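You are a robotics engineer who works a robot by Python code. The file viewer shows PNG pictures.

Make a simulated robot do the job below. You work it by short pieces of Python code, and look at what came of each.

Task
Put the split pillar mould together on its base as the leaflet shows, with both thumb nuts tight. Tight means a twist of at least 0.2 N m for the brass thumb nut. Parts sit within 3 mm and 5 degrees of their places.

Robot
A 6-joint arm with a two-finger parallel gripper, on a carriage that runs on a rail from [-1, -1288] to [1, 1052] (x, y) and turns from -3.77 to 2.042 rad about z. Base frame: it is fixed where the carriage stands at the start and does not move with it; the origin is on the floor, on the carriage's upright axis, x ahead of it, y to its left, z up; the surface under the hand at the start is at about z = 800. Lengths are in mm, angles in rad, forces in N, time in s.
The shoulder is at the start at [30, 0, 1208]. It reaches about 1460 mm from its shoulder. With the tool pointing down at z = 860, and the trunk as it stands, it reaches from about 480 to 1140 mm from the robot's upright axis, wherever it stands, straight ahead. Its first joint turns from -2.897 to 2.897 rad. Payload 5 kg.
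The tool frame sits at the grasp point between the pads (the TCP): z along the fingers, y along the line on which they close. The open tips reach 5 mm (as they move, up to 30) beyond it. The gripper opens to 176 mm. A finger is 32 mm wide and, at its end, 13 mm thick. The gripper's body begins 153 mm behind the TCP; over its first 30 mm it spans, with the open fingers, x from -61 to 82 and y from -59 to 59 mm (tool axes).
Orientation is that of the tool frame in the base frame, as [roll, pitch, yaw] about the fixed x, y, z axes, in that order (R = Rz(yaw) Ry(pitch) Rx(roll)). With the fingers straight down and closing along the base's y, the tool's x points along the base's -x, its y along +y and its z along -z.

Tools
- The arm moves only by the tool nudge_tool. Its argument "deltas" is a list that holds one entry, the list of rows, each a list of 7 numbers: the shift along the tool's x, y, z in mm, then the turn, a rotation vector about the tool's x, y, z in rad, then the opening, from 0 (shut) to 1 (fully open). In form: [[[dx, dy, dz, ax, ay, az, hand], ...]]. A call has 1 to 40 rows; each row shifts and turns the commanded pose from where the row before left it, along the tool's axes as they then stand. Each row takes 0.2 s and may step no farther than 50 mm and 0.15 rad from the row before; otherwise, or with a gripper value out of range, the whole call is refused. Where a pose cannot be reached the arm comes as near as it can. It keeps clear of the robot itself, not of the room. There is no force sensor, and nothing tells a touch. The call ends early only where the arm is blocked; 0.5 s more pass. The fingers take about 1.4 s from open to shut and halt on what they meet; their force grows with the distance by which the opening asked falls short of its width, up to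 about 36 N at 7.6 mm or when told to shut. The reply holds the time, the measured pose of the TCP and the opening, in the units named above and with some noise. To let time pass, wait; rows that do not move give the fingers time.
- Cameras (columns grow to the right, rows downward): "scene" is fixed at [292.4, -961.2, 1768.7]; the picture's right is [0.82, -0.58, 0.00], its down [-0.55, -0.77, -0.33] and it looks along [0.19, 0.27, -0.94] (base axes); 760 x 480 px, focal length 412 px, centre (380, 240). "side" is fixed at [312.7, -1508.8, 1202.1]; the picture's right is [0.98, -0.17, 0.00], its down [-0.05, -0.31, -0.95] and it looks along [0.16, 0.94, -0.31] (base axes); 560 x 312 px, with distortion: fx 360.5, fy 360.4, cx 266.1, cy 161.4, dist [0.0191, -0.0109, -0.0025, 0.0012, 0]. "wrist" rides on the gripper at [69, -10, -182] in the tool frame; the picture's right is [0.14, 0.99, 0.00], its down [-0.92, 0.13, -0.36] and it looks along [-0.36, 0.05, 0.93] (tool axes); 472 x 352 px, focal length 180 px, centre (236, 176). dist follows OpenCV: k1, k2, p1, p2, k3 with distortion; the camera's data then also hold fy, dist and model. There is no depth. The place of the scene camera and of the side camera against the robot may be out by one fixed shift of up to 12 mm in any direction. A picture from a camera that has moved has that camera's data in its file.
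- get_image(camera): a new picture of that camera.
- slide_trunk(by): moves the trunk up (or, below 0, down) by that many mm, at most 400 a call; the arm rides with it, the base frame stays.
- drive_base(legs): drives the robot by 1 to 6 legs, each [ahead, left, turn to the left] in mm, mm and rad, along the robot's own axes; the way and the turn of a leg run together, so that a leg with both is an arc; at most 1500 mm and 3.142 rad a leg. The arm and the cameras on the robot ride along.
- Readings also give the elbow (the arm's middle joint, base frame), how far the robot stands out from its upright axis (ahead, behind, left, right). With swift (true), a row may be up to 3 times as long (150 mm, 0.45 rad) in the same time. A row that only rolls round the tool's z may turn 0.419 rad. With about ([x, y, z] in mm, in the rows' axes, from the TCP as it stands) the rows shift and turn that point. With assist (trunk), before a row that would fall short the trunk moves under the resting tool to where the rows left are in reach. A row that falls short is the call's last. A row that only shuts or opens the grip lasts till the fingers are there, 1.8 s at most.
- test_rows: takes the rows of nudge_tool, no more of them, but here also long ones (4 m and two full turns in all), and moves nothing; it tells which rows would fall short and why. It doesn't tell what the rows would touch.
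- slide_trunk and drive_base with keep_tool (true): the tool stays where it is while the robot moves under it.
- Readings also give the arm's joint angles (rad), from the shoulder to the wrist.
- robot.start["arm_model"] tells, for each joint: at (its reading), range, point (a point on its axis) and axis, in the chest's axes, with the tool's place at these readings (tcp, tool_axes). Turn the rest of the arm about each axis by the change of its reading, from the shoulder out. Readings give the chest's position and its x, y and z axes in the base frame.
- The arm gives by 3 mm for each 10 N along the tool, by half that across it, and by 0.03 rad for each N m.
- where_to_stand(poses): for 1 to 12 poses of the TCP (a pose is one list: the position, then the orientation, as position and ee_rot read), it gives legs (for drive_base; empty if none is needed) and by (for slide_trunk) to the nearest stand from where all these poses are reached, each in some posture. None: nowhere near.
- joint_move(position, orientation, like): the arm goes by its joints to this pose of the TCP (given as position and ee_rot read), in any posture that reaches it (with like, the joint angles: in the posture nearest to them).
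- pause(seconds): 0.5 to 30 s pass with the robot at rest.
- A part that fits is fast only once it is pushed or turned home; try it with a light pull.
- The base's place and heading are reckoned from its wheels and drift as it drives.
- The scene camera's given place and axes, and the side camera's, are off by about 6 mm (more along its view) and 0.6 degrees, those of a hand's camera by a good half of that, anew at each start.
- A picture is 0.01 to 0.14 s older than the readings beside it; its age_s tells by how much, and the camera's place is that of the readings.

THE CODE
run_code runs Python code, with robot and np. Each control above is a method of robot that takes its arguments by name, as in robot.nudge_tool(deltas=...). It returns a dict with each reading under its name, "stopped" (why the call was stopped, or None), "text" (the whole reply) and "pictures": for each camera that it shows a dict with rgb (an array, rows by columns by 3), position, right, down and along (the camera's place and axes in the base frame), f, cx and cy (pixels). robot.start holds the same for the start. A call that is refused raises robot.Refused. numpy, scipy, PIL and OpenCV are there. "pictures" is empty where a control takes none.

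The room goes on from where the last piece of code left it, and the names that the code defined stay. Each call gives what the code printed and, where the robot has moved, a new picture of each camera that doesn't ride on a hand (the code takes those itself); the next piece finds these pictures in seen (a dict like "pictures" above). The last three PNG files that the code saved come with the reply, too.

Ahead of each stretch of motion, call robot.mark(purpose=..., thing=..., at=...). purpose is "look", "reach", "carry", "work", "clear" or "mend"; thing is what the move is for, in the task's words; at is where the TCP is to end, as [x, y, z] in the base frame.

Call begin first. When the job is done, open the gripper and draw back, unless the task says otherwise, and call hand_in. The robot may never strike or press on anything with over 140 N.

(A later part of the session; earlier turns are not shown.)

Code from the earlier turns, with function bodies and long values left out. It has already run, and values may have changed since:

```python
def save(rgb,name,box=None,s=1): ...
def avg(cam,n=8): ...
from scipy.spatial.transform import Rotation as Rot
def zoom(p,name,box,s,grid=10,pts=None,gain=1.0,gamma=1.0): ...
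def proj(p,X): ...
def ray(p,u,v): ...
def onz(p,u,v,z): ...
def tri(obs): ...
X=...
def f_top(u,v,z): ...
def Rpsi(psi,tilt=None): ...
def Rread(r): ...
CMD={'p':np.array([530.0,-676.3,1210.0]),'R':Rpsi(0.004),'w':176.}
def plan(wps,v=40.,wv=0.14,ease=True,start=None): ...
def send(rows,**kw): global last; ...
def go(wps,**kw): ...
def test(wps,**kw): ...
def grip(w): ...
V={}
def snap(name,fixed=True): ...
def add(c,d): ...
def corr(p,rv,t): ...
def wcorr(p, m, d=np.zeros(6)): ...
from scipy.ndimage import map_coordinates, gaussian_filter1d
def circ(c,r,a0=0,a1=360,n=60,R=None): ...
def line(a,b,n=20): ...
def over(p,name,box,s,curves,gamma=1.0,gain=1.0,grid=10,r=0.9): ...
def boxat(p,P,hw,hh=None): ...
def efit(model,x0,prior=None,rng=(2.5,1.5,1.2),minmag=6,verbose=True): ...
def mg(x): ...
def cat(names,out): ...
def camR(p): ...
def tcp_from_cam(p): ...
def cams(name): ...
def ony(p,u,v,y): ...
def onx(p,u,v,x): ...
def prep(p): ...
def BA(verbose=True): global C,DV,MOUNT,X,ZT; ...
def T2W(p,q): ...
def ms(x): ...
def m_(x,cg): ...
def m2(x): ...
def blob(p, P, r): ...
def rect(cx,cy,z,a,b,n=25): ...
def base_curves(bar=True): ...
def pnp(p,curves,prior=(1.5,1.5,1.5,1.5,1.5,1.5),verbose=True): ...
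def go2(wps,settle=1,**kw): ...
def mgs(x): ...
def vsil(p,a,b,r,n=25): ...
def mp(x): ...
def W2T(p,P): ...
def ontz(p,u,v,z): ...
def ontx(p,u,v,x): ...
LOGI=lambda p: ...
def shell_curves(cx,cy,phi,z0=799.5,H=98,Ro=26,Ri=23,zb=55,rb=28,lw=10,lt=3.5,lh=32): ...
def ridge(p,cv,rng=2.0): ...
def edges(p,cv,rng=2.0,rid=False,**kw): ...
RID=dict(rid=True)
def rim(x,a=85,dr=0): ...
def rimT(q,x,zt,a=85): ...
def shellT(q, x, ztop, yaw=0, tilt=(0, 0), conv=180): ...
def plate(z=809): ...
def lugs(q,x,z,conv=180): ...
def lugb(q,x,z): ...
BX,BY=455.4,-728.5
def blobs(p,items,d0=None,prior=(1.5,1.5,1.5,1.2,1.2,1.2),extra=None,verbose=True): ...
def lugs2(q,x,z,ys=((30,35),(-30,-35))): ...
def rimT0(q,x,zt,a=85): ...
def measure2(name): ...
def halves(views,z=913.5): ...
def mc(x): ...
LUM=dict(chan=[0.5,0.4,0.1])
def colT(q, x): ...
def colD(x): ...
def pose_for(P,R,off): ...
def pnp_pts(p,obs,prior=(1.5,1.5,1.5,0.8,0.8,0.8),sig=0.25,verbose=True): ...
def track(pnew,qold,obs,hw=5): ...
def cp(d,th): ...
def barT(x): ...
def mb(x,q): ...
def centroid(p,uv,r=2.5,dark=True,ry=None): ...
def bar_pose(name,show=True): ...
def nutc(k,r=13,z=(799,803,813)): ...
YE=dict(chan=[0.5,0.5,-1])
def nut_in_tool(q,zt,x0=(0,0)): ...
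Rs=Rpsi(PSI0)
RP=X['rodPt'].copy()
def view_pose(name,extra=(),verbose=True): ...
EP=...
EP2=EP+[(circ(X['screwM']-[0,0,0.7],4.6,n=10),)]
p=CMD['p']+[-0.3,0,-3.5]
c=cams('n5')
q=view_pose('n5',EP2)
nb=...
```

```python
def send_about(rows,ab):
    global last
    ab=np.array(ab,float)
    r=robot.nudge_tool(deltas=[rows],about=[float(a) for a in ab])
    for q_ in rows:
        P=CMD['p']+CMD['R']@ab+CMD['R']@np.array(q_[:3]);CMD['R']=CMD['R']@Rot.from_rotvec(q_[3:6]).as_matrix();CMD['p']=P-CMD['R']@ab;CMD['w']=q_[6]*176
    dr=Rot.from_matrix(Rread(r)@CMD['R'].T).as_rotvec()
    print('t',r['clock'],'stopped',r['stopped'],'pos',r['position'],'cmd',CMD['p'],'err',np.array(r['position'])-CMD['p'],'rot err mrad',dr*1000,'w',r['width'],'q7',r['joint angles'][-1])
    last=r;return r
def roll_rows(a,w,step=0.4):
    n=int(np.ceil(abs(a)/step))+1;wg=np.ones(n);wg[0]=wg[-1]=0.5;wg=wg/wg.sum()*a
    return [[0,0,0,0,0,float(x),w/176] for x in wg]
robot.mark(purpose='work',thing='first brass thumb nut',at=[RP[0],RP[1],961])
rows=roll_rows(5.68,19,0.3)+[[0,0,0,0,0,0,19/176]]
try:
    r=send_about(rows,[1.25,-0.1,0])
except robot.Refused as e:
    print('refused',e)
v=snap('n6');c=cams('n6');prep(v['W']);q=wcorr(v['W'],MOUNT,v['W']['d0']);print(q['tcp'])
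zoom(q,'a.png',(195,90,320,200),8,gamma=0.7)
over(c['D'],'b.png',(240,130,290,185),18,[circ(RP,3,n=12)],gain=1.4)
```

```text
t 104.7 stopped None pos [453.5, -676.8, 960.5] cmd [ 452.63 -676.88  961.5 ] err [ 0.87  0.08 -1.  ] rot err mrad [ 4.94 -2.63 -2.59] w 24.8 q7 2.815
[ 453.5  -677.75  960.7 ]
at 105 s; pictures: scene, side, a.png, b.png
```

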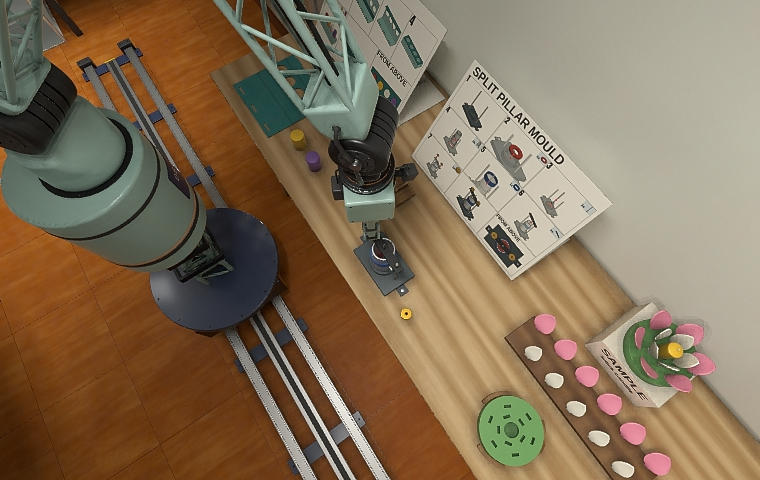

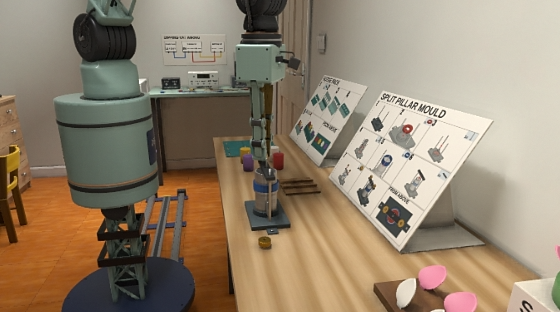

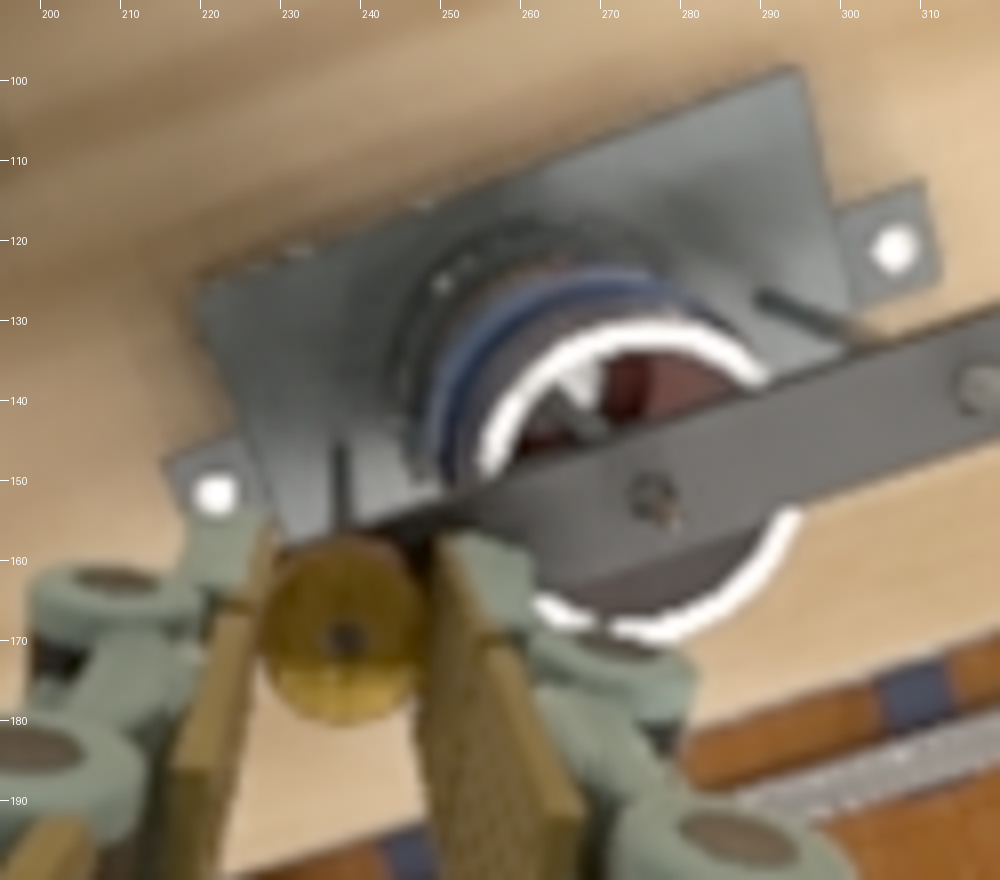

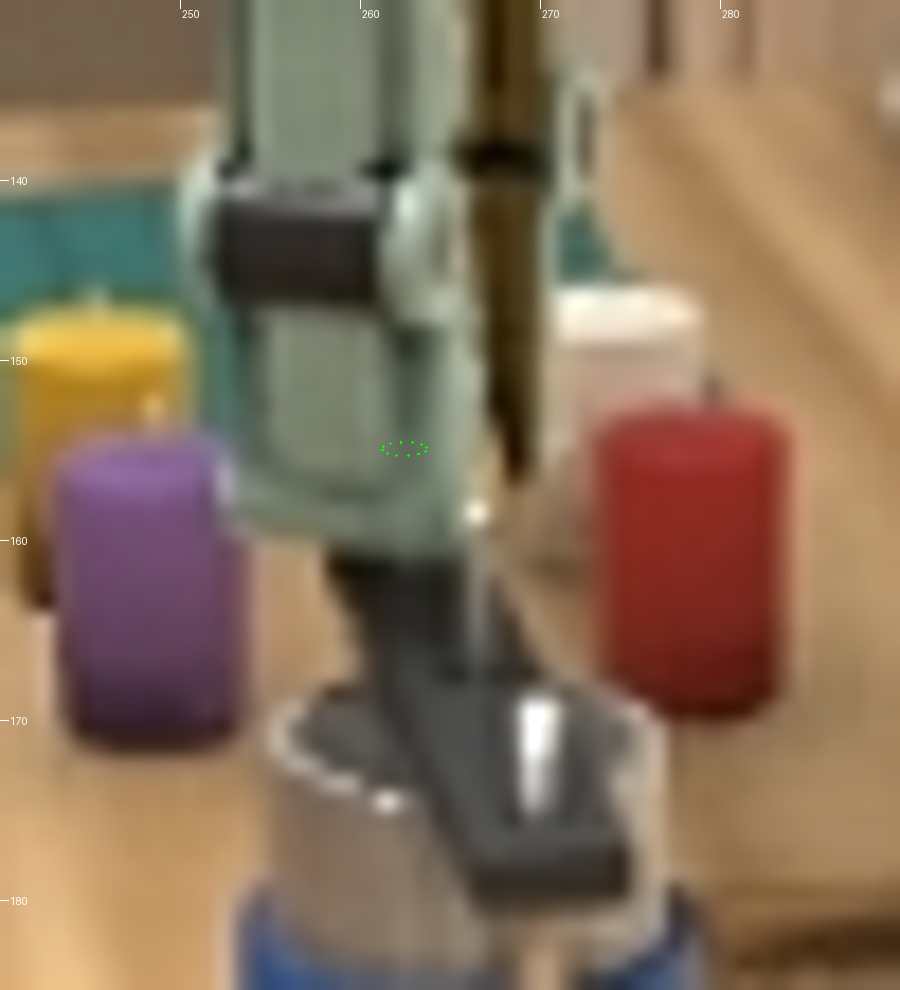

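```python
q=view_pose('n6',[(circ(X['screwM']-[0,0,0.7],4.6,n=10),),(circ(X['screwP']-[0,0,0.7],4.6,n=10),),(circ([454.55,-728.3,913.5],24.45,-55,55,12),RID),(line([BX+44.7,BY+64,808.5],[BX+44.7,BY-60,808.5],12),)])
print('rod in tool',W2T(q,[RP[0],RP[1],940]))
rows=[[0,0,0,0,0,0,35/176]]+[[1.2,-0.1,1.0,0,0,-0.14,35/176]]+roll_rows(-5.54,35,0.41)+[[0,0,0,0,0,0,35/176]]
r=send(rows)
v=snap('n7');c=cams('n7')
q=view_pose('n7',EP2)
print('rod in tool',W2T(q,[RP[0],RP[1],940]))
def nutW(q,P,zt,b=0.0): return [(q,circ([P[0],P[1],zt-0.5],13-b,*(np.degrees(np.arctan2(q['R'][1,0],q['R'][0,0]))+np.array([110,250])),24),LUM)]
nz=efit(lambda x:nutW(q,RP,x[0]),[940])
over(q,'a.png',(215,145,262,192),20,[circ(RP,2.6,n=16),circ([RP[0],RP[1],nz[0]],13)],gamma=0.6)
over(c['D'],'b.png',(245,140,280,175),26,[circ([RP[0],RP[1],z],13) for z in (nz[0],nz[0]-10)],gain=1.4)
```

```text
fit [-0.34 -0.91  1.12  0.95  0.37 -0.17] [(10, -0.14, 0.12), (10, -0.14, 0.15), (12, -0.12, 0.18), (7, -0.01, 0.6)]
tcp [ 454.46 -678.33  960.74] cmd [ 452.63 -676.88  961.5 ] rot [ 5.51 -1.48 -3.32]
rod in tool [[ 1.14 -0.05 20.73]]
t 109.5 stopped None pos [454.7, -677.1, 959.0] cmd [ 453.74 -677.35  960.5 ] err [ 0.96  0.25 -1.5 ] rot err mrad [1.04 2.34 4.59] w 35.1 q7 -2.847
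fit [ 1.05 -0.94 -0.76  2.39 -0.22  0.26] [(14, -0.18, 0.14), (8, 0.21, 0.2), (5, 0.23, 0.19), (10, -0.18, 0.19)]
tcp [ 455.66 -677.6   958.74] cmd [ 453.74 -677.35  960.5 ] rot [-0.33  2.91  4.93]
rod in tool [[ 0.94  0.59 18.74]]
fit [940.51] [(24, -0.03, 0.16)]
at 109 s; pictures: scene, side, a.png, b.png
```

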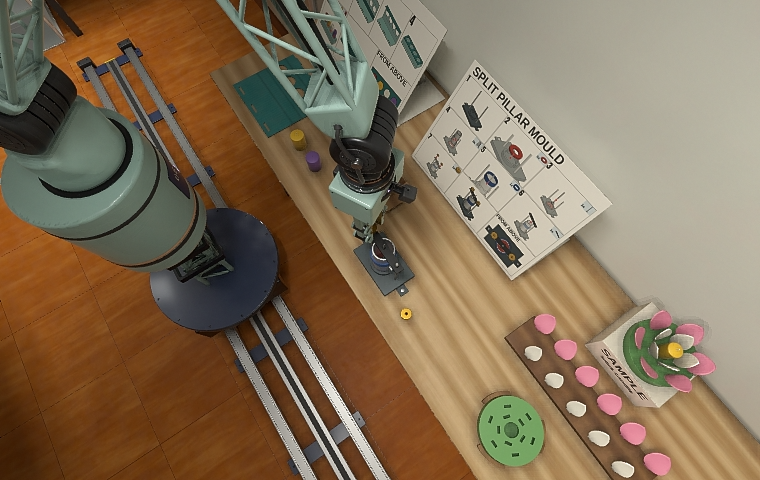

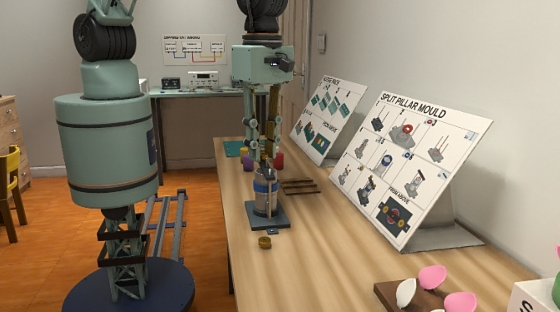

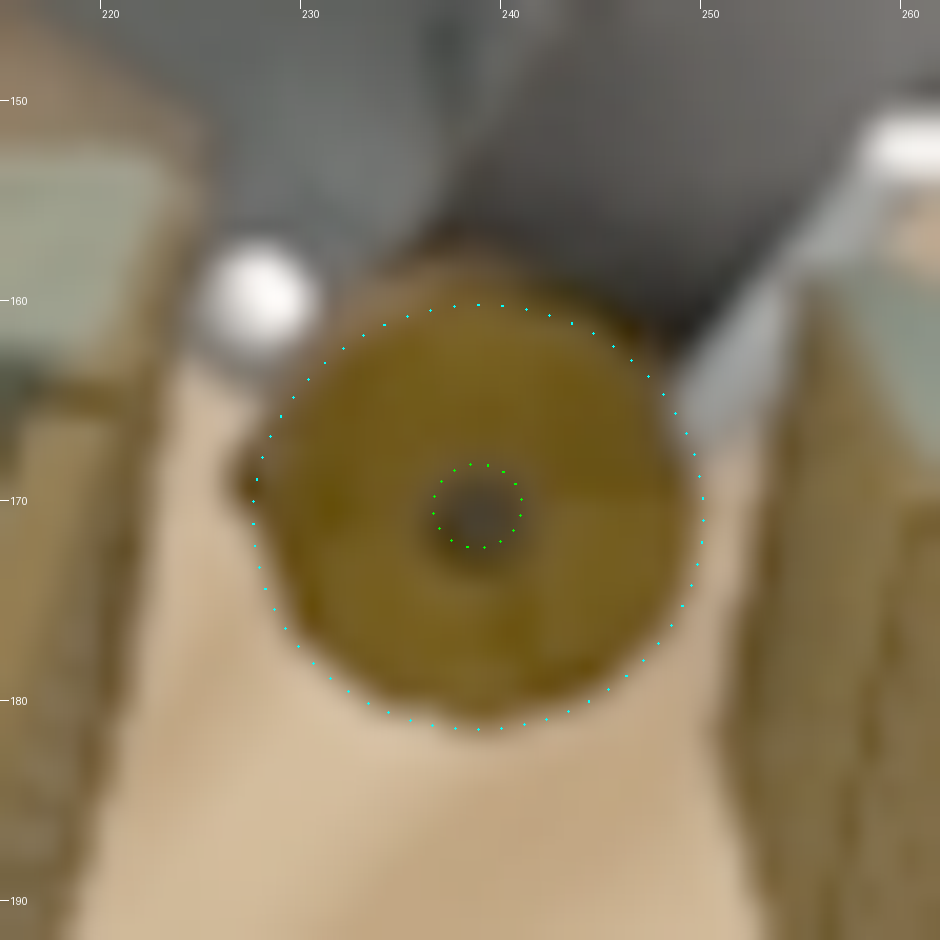

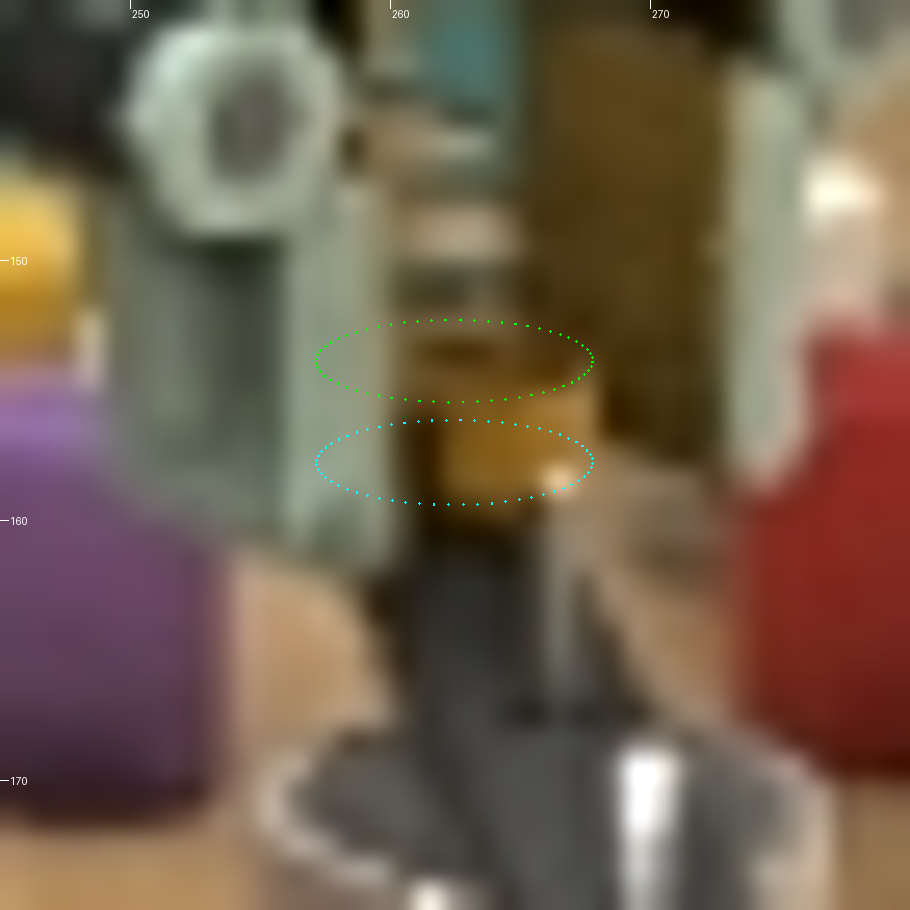

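```python
def stroke(a,w,feed,pre=(0,0,0),step=0.4):
    h=w/176
    rows=[[*pre,0,0,0,29/176],[0,0,0,0,0,0,h],[0,0,feed/2,0,0,0.14,h]]
    n=int(np.ceil((a-0.28)/step));rows+=[[0,0,0,0,0,(a-0.28)/n,h]]*n
    rows+=[[0,0,feed/2,0,0,0.14,h],[0,0,0,0,0,0,h]]
    return send([[float(x) for x in r_] for r_ in rows])
def unwind(a,post=(0,0,0),w=35):
    h=w/176
    rows=[[0,0,0,0,0,0,h],[*post,0,0,-0.14,h]]+roll_rows(-(a-0.14),w,0.41)+[[0,0,0,0,0,0,h]]
    return send([[float(x) for x in r_] for r_ in rows])
r=stroke(5.68,22,2.1,pre=(0.9,0.6,-1.0))
v=snap('n8');c=cams('n8')
EP3=[(circ(X['screwM']-[0,0,0.7],4.6,n=10),),(circ(X['screwP']-[0,0,0.7],4.6,n=10),),(circ([454.55,-728.3,913.5],24.45,-55,55,12),RID),(line([BX+44.7,BY+64,808.5],[BX+44.7,BY-60,808.5],12),)]
q=view_pose('n8',EP3)
print('rod in tool',W2T(q,[RP[0],RP[1],940]))
nz=efit(lambda x:nutW(q,RP,x[0]),[938])
zoom(q,'a.png',(195,90,320,200),8,gamma=0.7)
over(c['D'],'b.png',(245,140,285,190),20,rect(BX,BY,921.7,10,64),gain=1.4)
```

```text
t 114.3 stopped None pos [455.6, -678.0, 959.2] cmd [ 453.62 -678.43  959.4 ] err [ 1.98  0.43 -0.2 ] rot err mrad [ 7.54 10.71 -6.6 ] w 25.4 q7 2.841
fit [ 0.48  0.18 -1.61  1.08  0.28 -1.46] [(10, -0.05, 0.16), (10, -0.11, 0.08), (12, -0.06, 0.1), (7, 0.09, 0.36)]
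tcp [ 455.63 -678.8   958.22] cmd [ 453.62 -678.43  959.4 ] rot [ 7.29 10.86 -5.32]
rod in tool [[ 0.1  -0.   18.22]]
fit [941.13] [(23, -0.08, 0.28)]
at 114 s; pictures: scene, side, a.png, b.png
```

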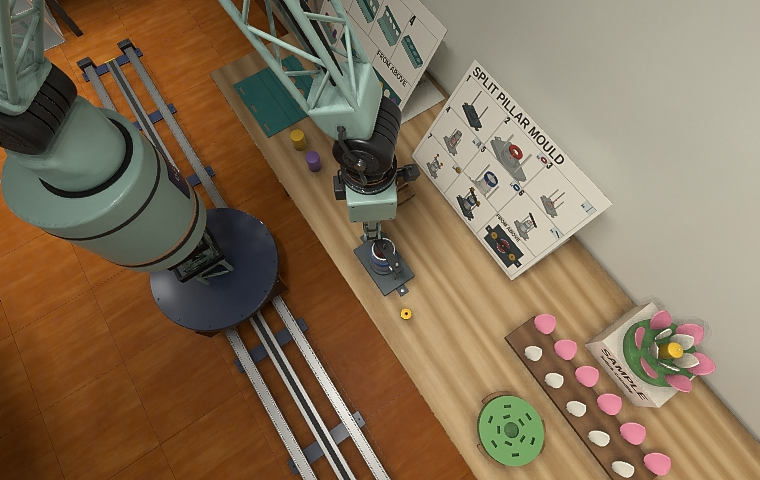

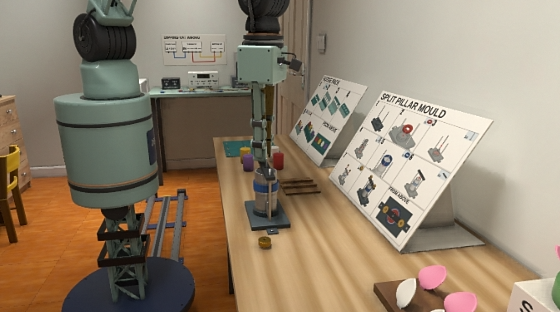

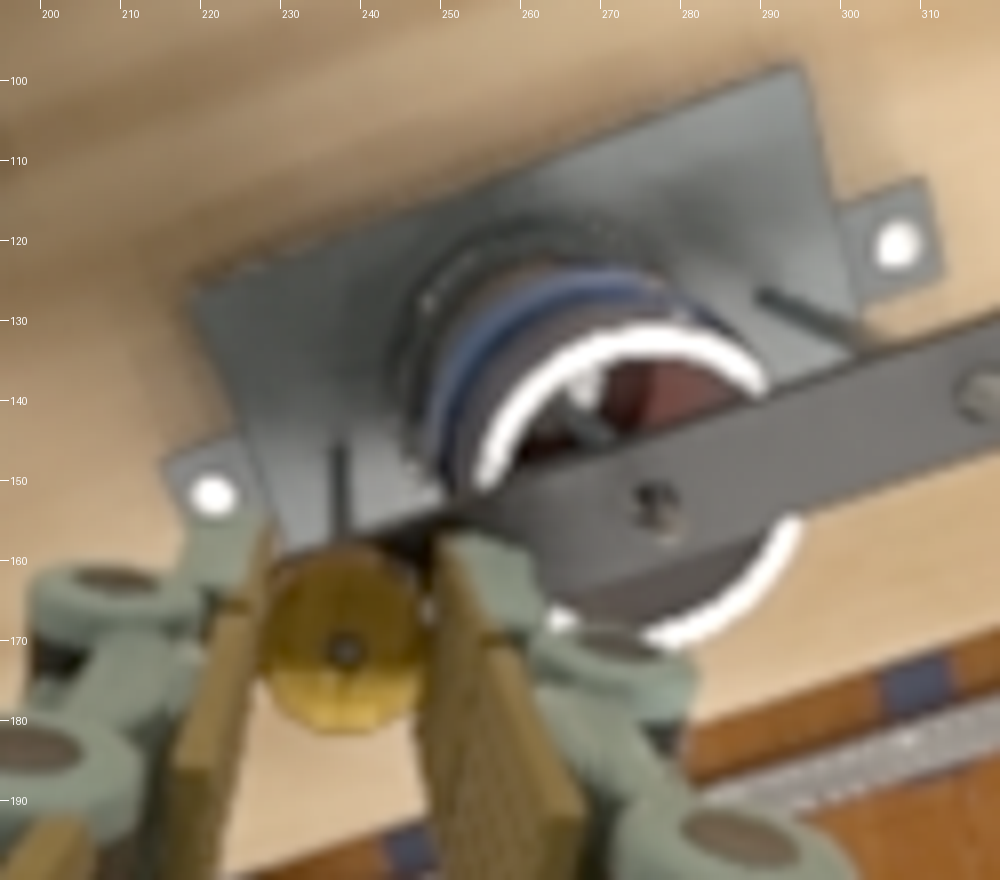

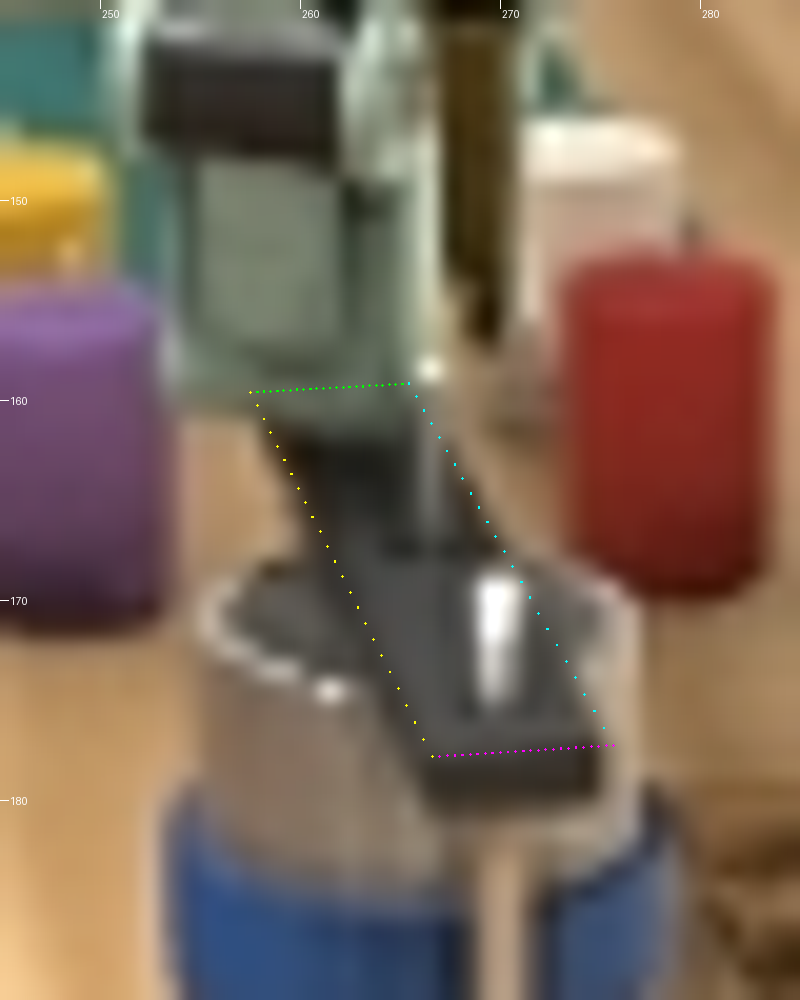

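```python
r=unwind(5.68,post=(0,0,0))
v=snap('n9');c=cams('n9');V['n9']['D']=avg('side',10);c=cams('n9')
q=view_pose('n9',EP2)
print('rod in tool',W2T(q,[RP[0],RP[1],940]))
nz=efit(lambda x:nutW(q,RP,x[0]),[940])
def yprof(name,us=(263,264,265),v0=148,v1=166):
    im=V[name]['D']['rgb'].astype(float);a=im[v0:v1,list(us)].mean(1);return (a[:,0]-a[:,2]).round()
for n in ['n5','n7','n9']: print(n,yprof(n))
for i,n in enumerate(['n5','n7','n9']): zoom(V[n]['D'],'t%d.png'%i,(254,146,274,170),24,gain=1.5,grid=5)
cat(['t0.png','t1.png','t2.png'],'a.png')
over(q,'b.png',(215,145,262,192),20,[circ(RP,2.6,n=16),circ([RP[0],RP[1],nz[0]],13)],gamma=0.6)
```

```text
t 119.1 stopped None pos [454.5, -679.7, 958.6] cmd [ 453.62 -678.43  959.4 ] err [ 0.88 -1.27 -0.8 ] rot err mrad [-1.62  0.95  3.59] w 34.8 q7 -2.855
fit [-0.04  0.36 -1.35  0.39  2.34  0.09] [(14, -0.05, 0.2), (8, 0.12, 0.22), (4, 0.22, 0.39), (10, 0.02, 0.11)]
tcp [ 456.15 -679.57  958.42] cmd [ 453.62 -678.43  959.4 ] rot [-1.53  0.77  4.82]
rod in tool [[-1.07  0.14 18.42]]
fit [940.51] [(24, 0.0, 0.12)]
n5 [34. 32. 30. 31. 35. 42. 53. 68. 74. 70. 57. 38. 20. 10.  8.  7.  6.  5.]
n7 [33. 31. 27. 30. 38. 45. 55. 67. 77. 77. 65. 45. 25. 13.  8.  6.  6.  5.]
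n9 [31. 29. 25. 29. 37. 42. 49. 60. 70. 74. 67. 51. 31. 16.  8.  6.  5.  5.]
at 119 s; pictures: scene, side, a.png, b.png
```

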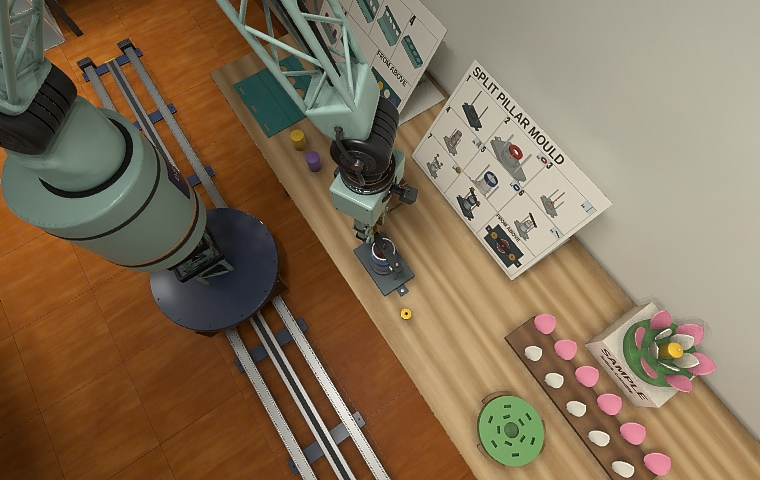

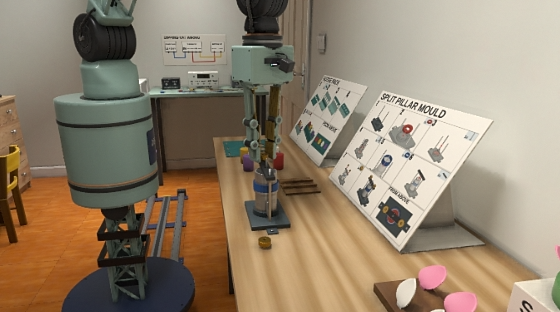

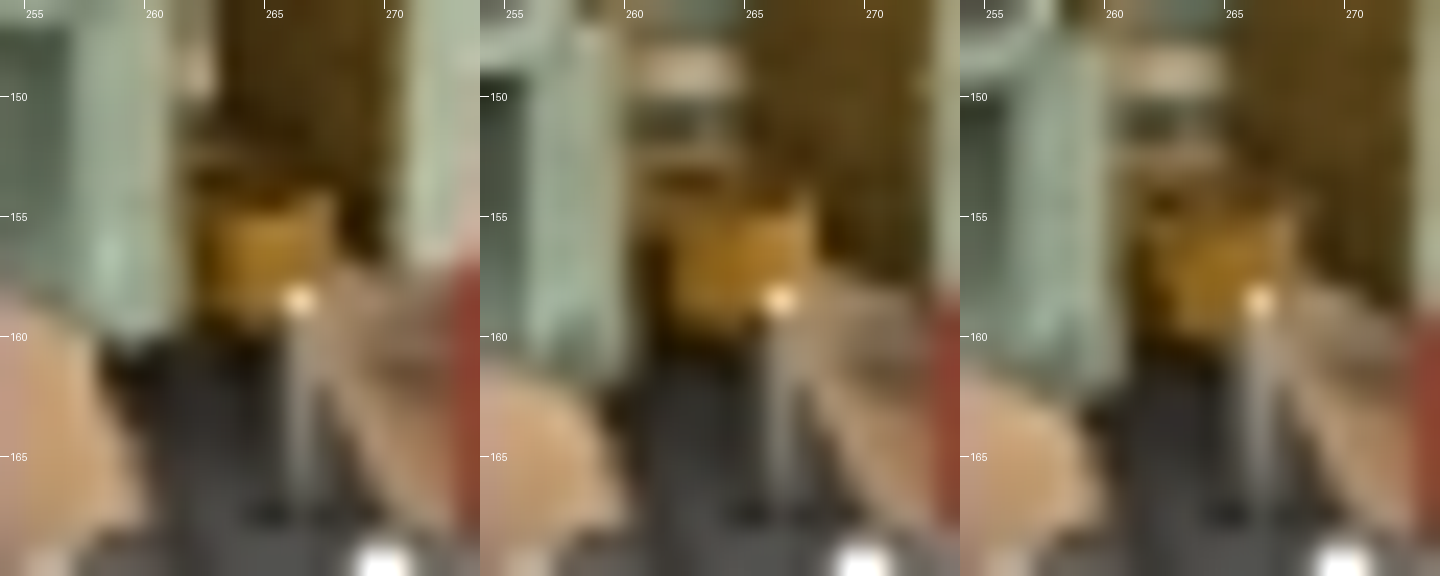

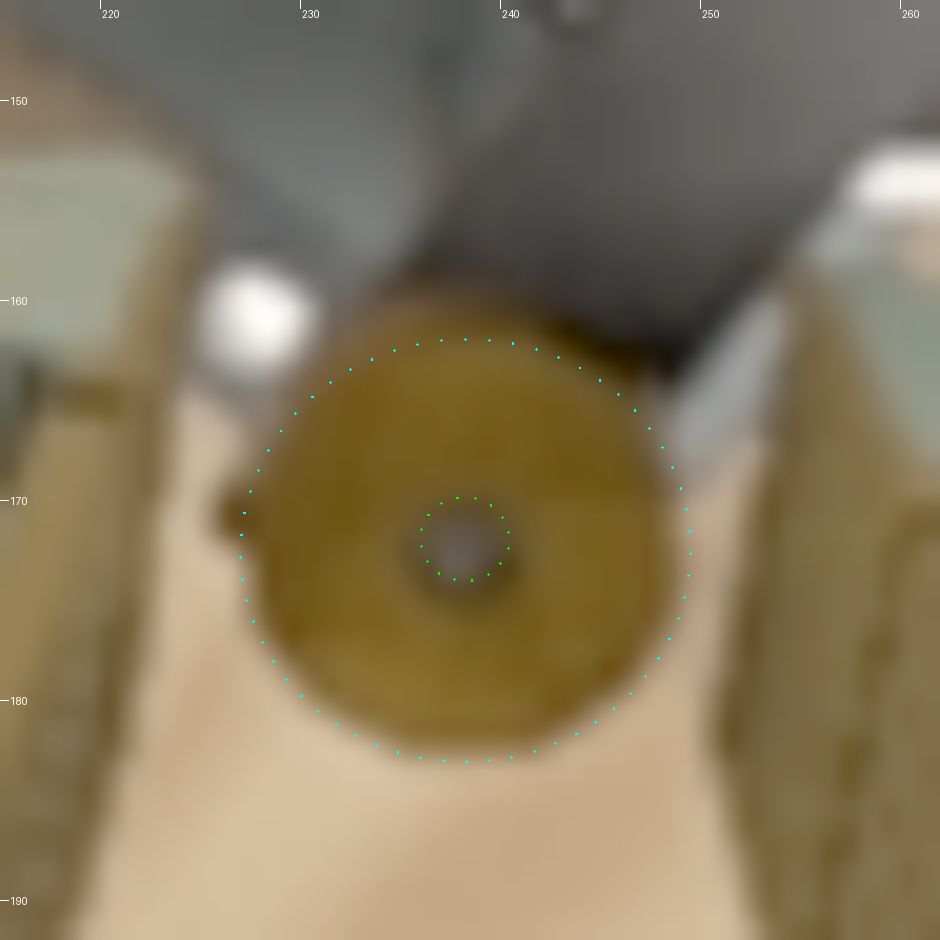

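```python
def nut_shift(name,ref,us,v0,v1):
    def pr(n):
        im=V[n]['D']['rgb'].astype(float);a=im[:,list(us)].mean(1);return a[:,0]-a[:,2]
    a=pr(ref);b=pr(name);vs=np.arange(v0,v1,0.25)
    best=[]
    for s in np.arange(-1,4,0.02):
        A=map_coordinates(a,[vs],order=3);B=map_coordinates(b,[vs+s],order=3);best.append((np.corrcoef(A,B)[0,1],s))
    return max(best)[::-1]
for n in ['n7','n9']: print(n,nut_shift(n,'n5',(263,264,265),156.5,163))
def cycle(name,pre,feed=1.0,w=22,ref='n5',us=(263,264,265),vr=(156.5,163),EPx=None,Rod=None):
    stroke(5.68,w,feed,pre=pre);unwind(5.68)
    v=snap(name);V[name]['D']=avg('side',10)
    q=view_pose(name,EPx or EP2,verbose=False);Rod=RP if Rod is None else Rod
    o=W2T(q,[Rod[0],Rod[1],938])[0]
    print(name,'rod in tool',o,'shift px',nut_shift(name,ref,us,*vr));return o
o=cycle('n10',(-0.6,0.1,-0.5))
o=cycle('n11',(o[0]*0.5,o[1]*0.5,-0.5))
for i,n in enumerate(['n9','n10','n11']): zoom(V[n]['D'],'t%d.png'%i,(254,146,280,184),18,gain=1.5,grid=5)
cat(['t0.png','t1.png','t2.png'],'a.png')
```

```text
n7 (np.float64(0.2600000000000011), np.float64(0.9997280301263806))
n9 (np.float64(0.7000000000000015), np.float64(0.9999423892650742))
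t 124.0 stopped None pos [454.8, -677.5, 958.5] cmd [ 453.26 -677.94  958.9 ] err [ 1.54  0.44 -0.4 ] rot err mrad [-0.88  3.87 -1.59] w 25.2 q7 2.834
t 128.9 stopped None pos [453.6, -678.8, 957.2] cmd [ 453.26 -677.94  958.9 ] err [ 0.34 -0.86 -1.7 ] rot err mrad [-2.05 -0.4   1.59] w 34.2 q7 -2.857
n10 rod in tool [-0.19 -0.77 19.9 ] shift px (np.float64(0.8000000000000016), np.float64(0.9999195507517854))
t 134.3 stopped None pos [454.4, -679.0, 956.4] cmd [ 453.56 -677.68  958.4 ] err [ 0.84 -1.32 -2.  ] rot err mrad [-1.43 -6.04 -7.59] w 24.8 q7 2.822
t 139.3 stopped None pos [454.8, -677.2, 956.3] cmd [ 453.56 -677.68  958.4 ] err [ 1.24  0.48 -2.1 ] rot err mrad [ 2.32  6.38 -1.4 ] w 35.2 q7 -2.847
n11 rod in tool [-0.1   0.43 19.21] shift px (np.float64(1.0400000000000018), np.float64(0.9999226411355705))
at 139 s; pictures: scene, side, a.png
```

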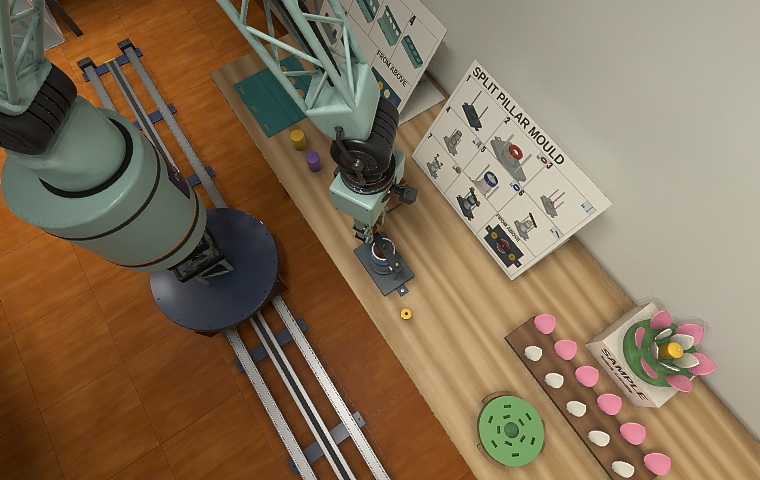

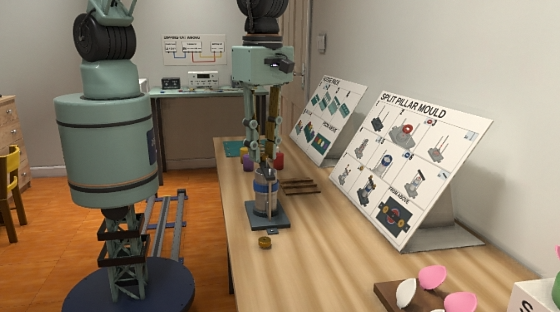

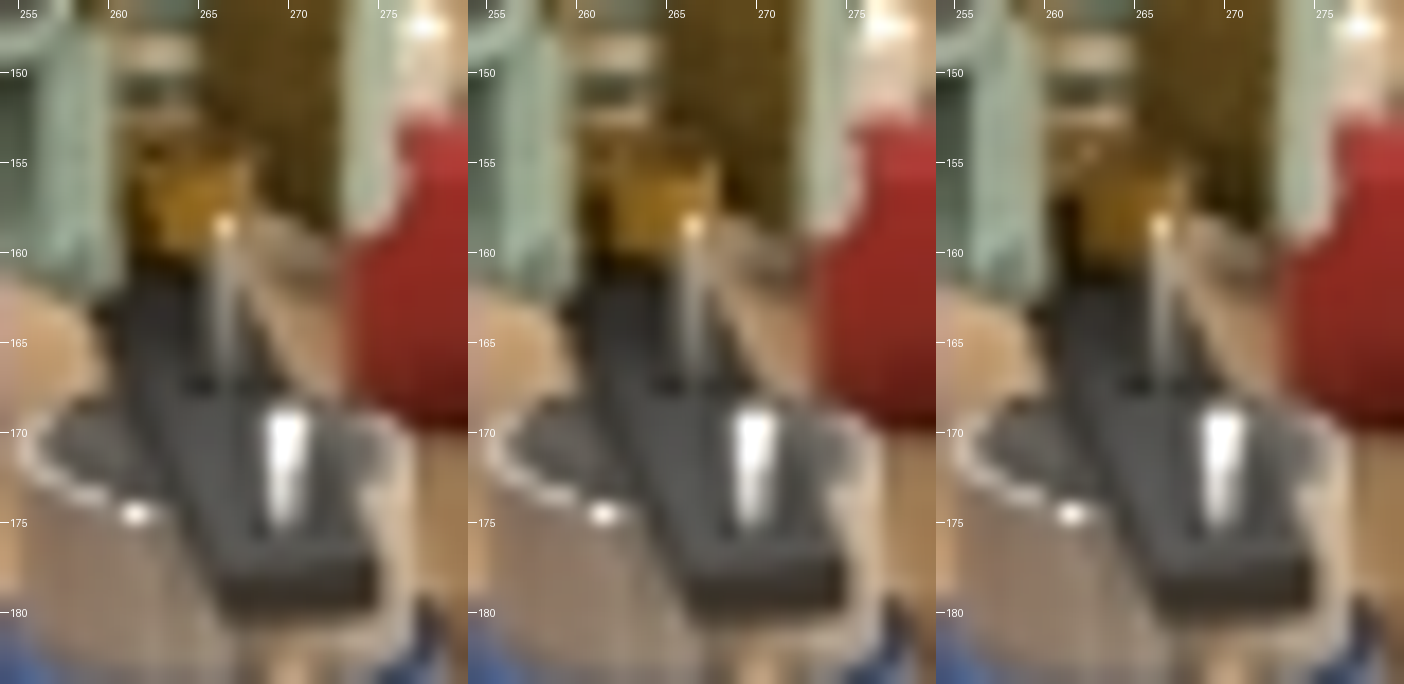

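```python
import inspect
robot.mark(purpose="work",thing="first brass thumb nut",at=[455.4,-678.4,956.0])
o=cycle('n10',pre=(0,0.2,-0.5),feed=0.7)
o=cycle('n11',pre=(float(np.clip(o[0]*0.5,-0.5,0.5)),float(np.clip(o[1]*0.5,-0.5,0.5)),-0.3),feed=0.7)
print(V.keys())
```

```text
t 144.9 stopped None pos [454.4, -678.6, 957.2] cmd [ 453.38 -677.77  958.2 ] err [ 1.02 -0.83 -1.  ] rot err mrad [ 2.82  1.9  -4.6 ] w 25.1 q7 2.836
t 150.4 stopped None pos [454.1, -678.9, 957.5] cmd [ 453.38 -677.77  958.2 ] err [ 0.72 -1.13 -0.7 ] rot err mrad [ 0.19 -0.36 -6.41] w 34.6 q7 -2.847
n10 rod in tool [ 0.35 -0.35 19.61] shift px (np.float64(1.280000000000002), np.float64(0.9999534744173211))
t 155.6 stopped None pos [454.5, -678.7, 956.0] cmd [ 453.61 -677.85  957.8 ] err [ 0.89 -0.85 -1.8 ] rot err mrad [  4.73   5.4  -12.6 ] w 25.5 q7 2.841
t 160.6 stopped None pos [455.6, -677.5, 957.0] cmd [ 453.61 -677.85  957.8 ] err [ 1.99  0.35 -0.8 ] rot err mrad [-0.27  0.53  5.59] w 34.4 q7 -2.848
n11 rod in tool [ 0.79  0.21 19.06] shift px (np.float64(1.6400000000000023), np.float64(0.9996897153217813))
dict_keys(['g1', 'g2', 'g3', 'g4', 'g5', 'g6', 'g6b', 'g7', 'g8', 'p1', 'p2', 'p3', 'p4', 'p5', 'p6', 'h1', 'h2', 'h3', 'h4', 'h5', 'h6', 'h7', 'h8', 'k1', 'k2', 'k3', 'k4', 'k5', 'k6', 'c1', 'c2', 'c3', 'c4', 'c5', 'c6', 'b1', 'b2', 'b3', 'b4', 'b5', 'b6', 'n1', 'n2', 'n3', 'n4', 'n5', 'n6', 'n7', 'n8', 'n9', 'n10', 'n11'])
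at 161 s; pictures: scene, side
```

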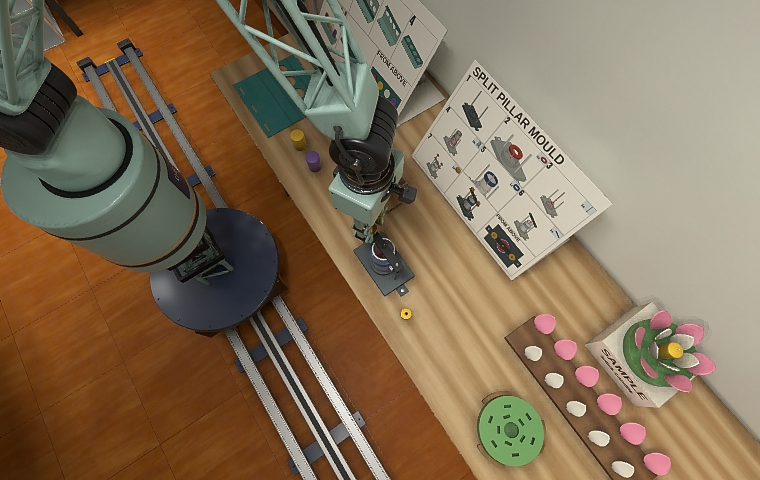

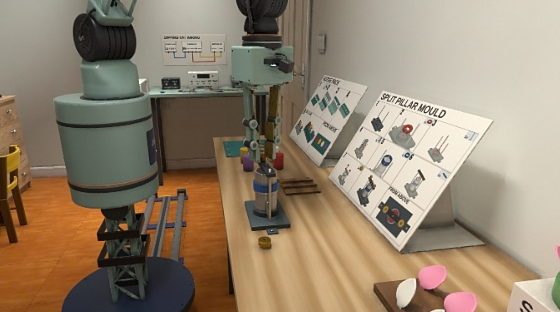

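```python
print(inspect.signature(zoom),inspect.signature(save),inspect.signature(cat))
from PIL import Image
def up(im,box,s): return np.array(Image.fromarray(np.clip(im,0,255).astype(np.uint8)).crop(box).resize(((box[2]-box[0])*s,(box[3]-box[1])*s),Image.BICUBIC))
Image.fromarray(up(V['n11']['W']['rgb'],(136,100,336,300),5)).save('w.png')
Image.fromarray(np.hstack([up(V[n]['D']['rgb'],(248,145,284,190),12) for n in ['n5','n9','n11']])).save('d.png')
```

```text
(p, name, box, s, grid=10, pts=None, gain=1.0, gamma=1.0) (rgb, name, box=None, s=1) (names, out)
at 161 s; pictures: w.png, d.png
```

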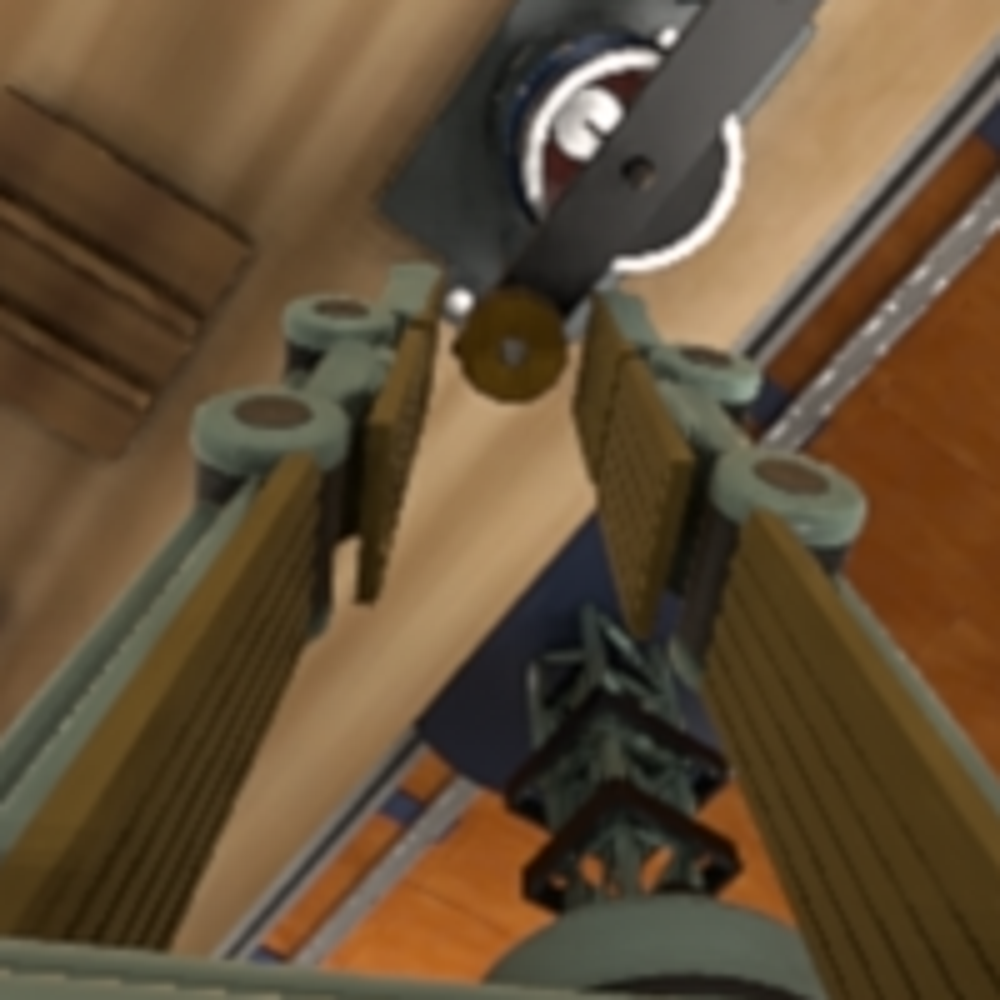

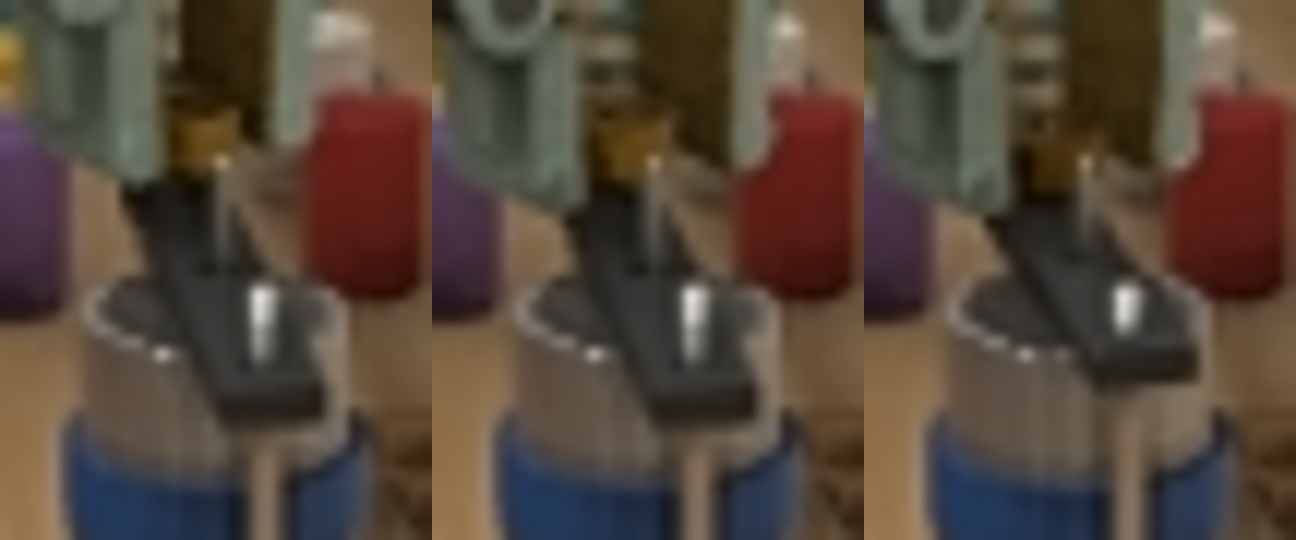

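```python
V['n11b']={'D':avg('side',16),'S':avg('scene',8)}
def gam(im,g=0.7): return 255*(np.clip(im,0,255)/255)**g
Image.fromarray(np.hstack([up(gam(V[n]['D']['rgb'].astype(float)),(250,148,282,184),12) for n in ['n8','n9','n10','n11b']])).save('d.png')
Image.fromarray(np.hstack([up(gam(V[n]['W']['rgb'].astype(float)),(210,80,310,200),6) for n in ['n9','n10','n11']])).save('w.png')
Image.fromarray(np.hstack([up(gam(V[n]['S']['rgb'].astype(float)),(350,220,420,300),8) for n in ['n9','n10','n11b']])).save('s.png')
for n in ['n5','n8','n9','n10','n11b']:
    im=V[n]['D']['rgb'].astype(float)
    print(n,np.round(im[168:184,268:270].mean((1,2))).astype(int))
```

```text
n5 [ 68 142 142 134 106 102  86  56  57  50  36  35  49  73  77  80]
n8 [ 68 143 142 134 107 101  85  56  57  50  36  34  48  74  77  80]
n9 [ 67 142 141 134 107 102  85  56  57  50  36  35  49  74  77  80]
n10 [ 70 143 142 134 106 100  83  58  46  36  35  45  75  79  83  82]
n11b [ 72 144 144 137  91  56  45  36  34  53  74  80  85  87  84  81]
at 161 s; pictures: d.png, w.png, s.png
```

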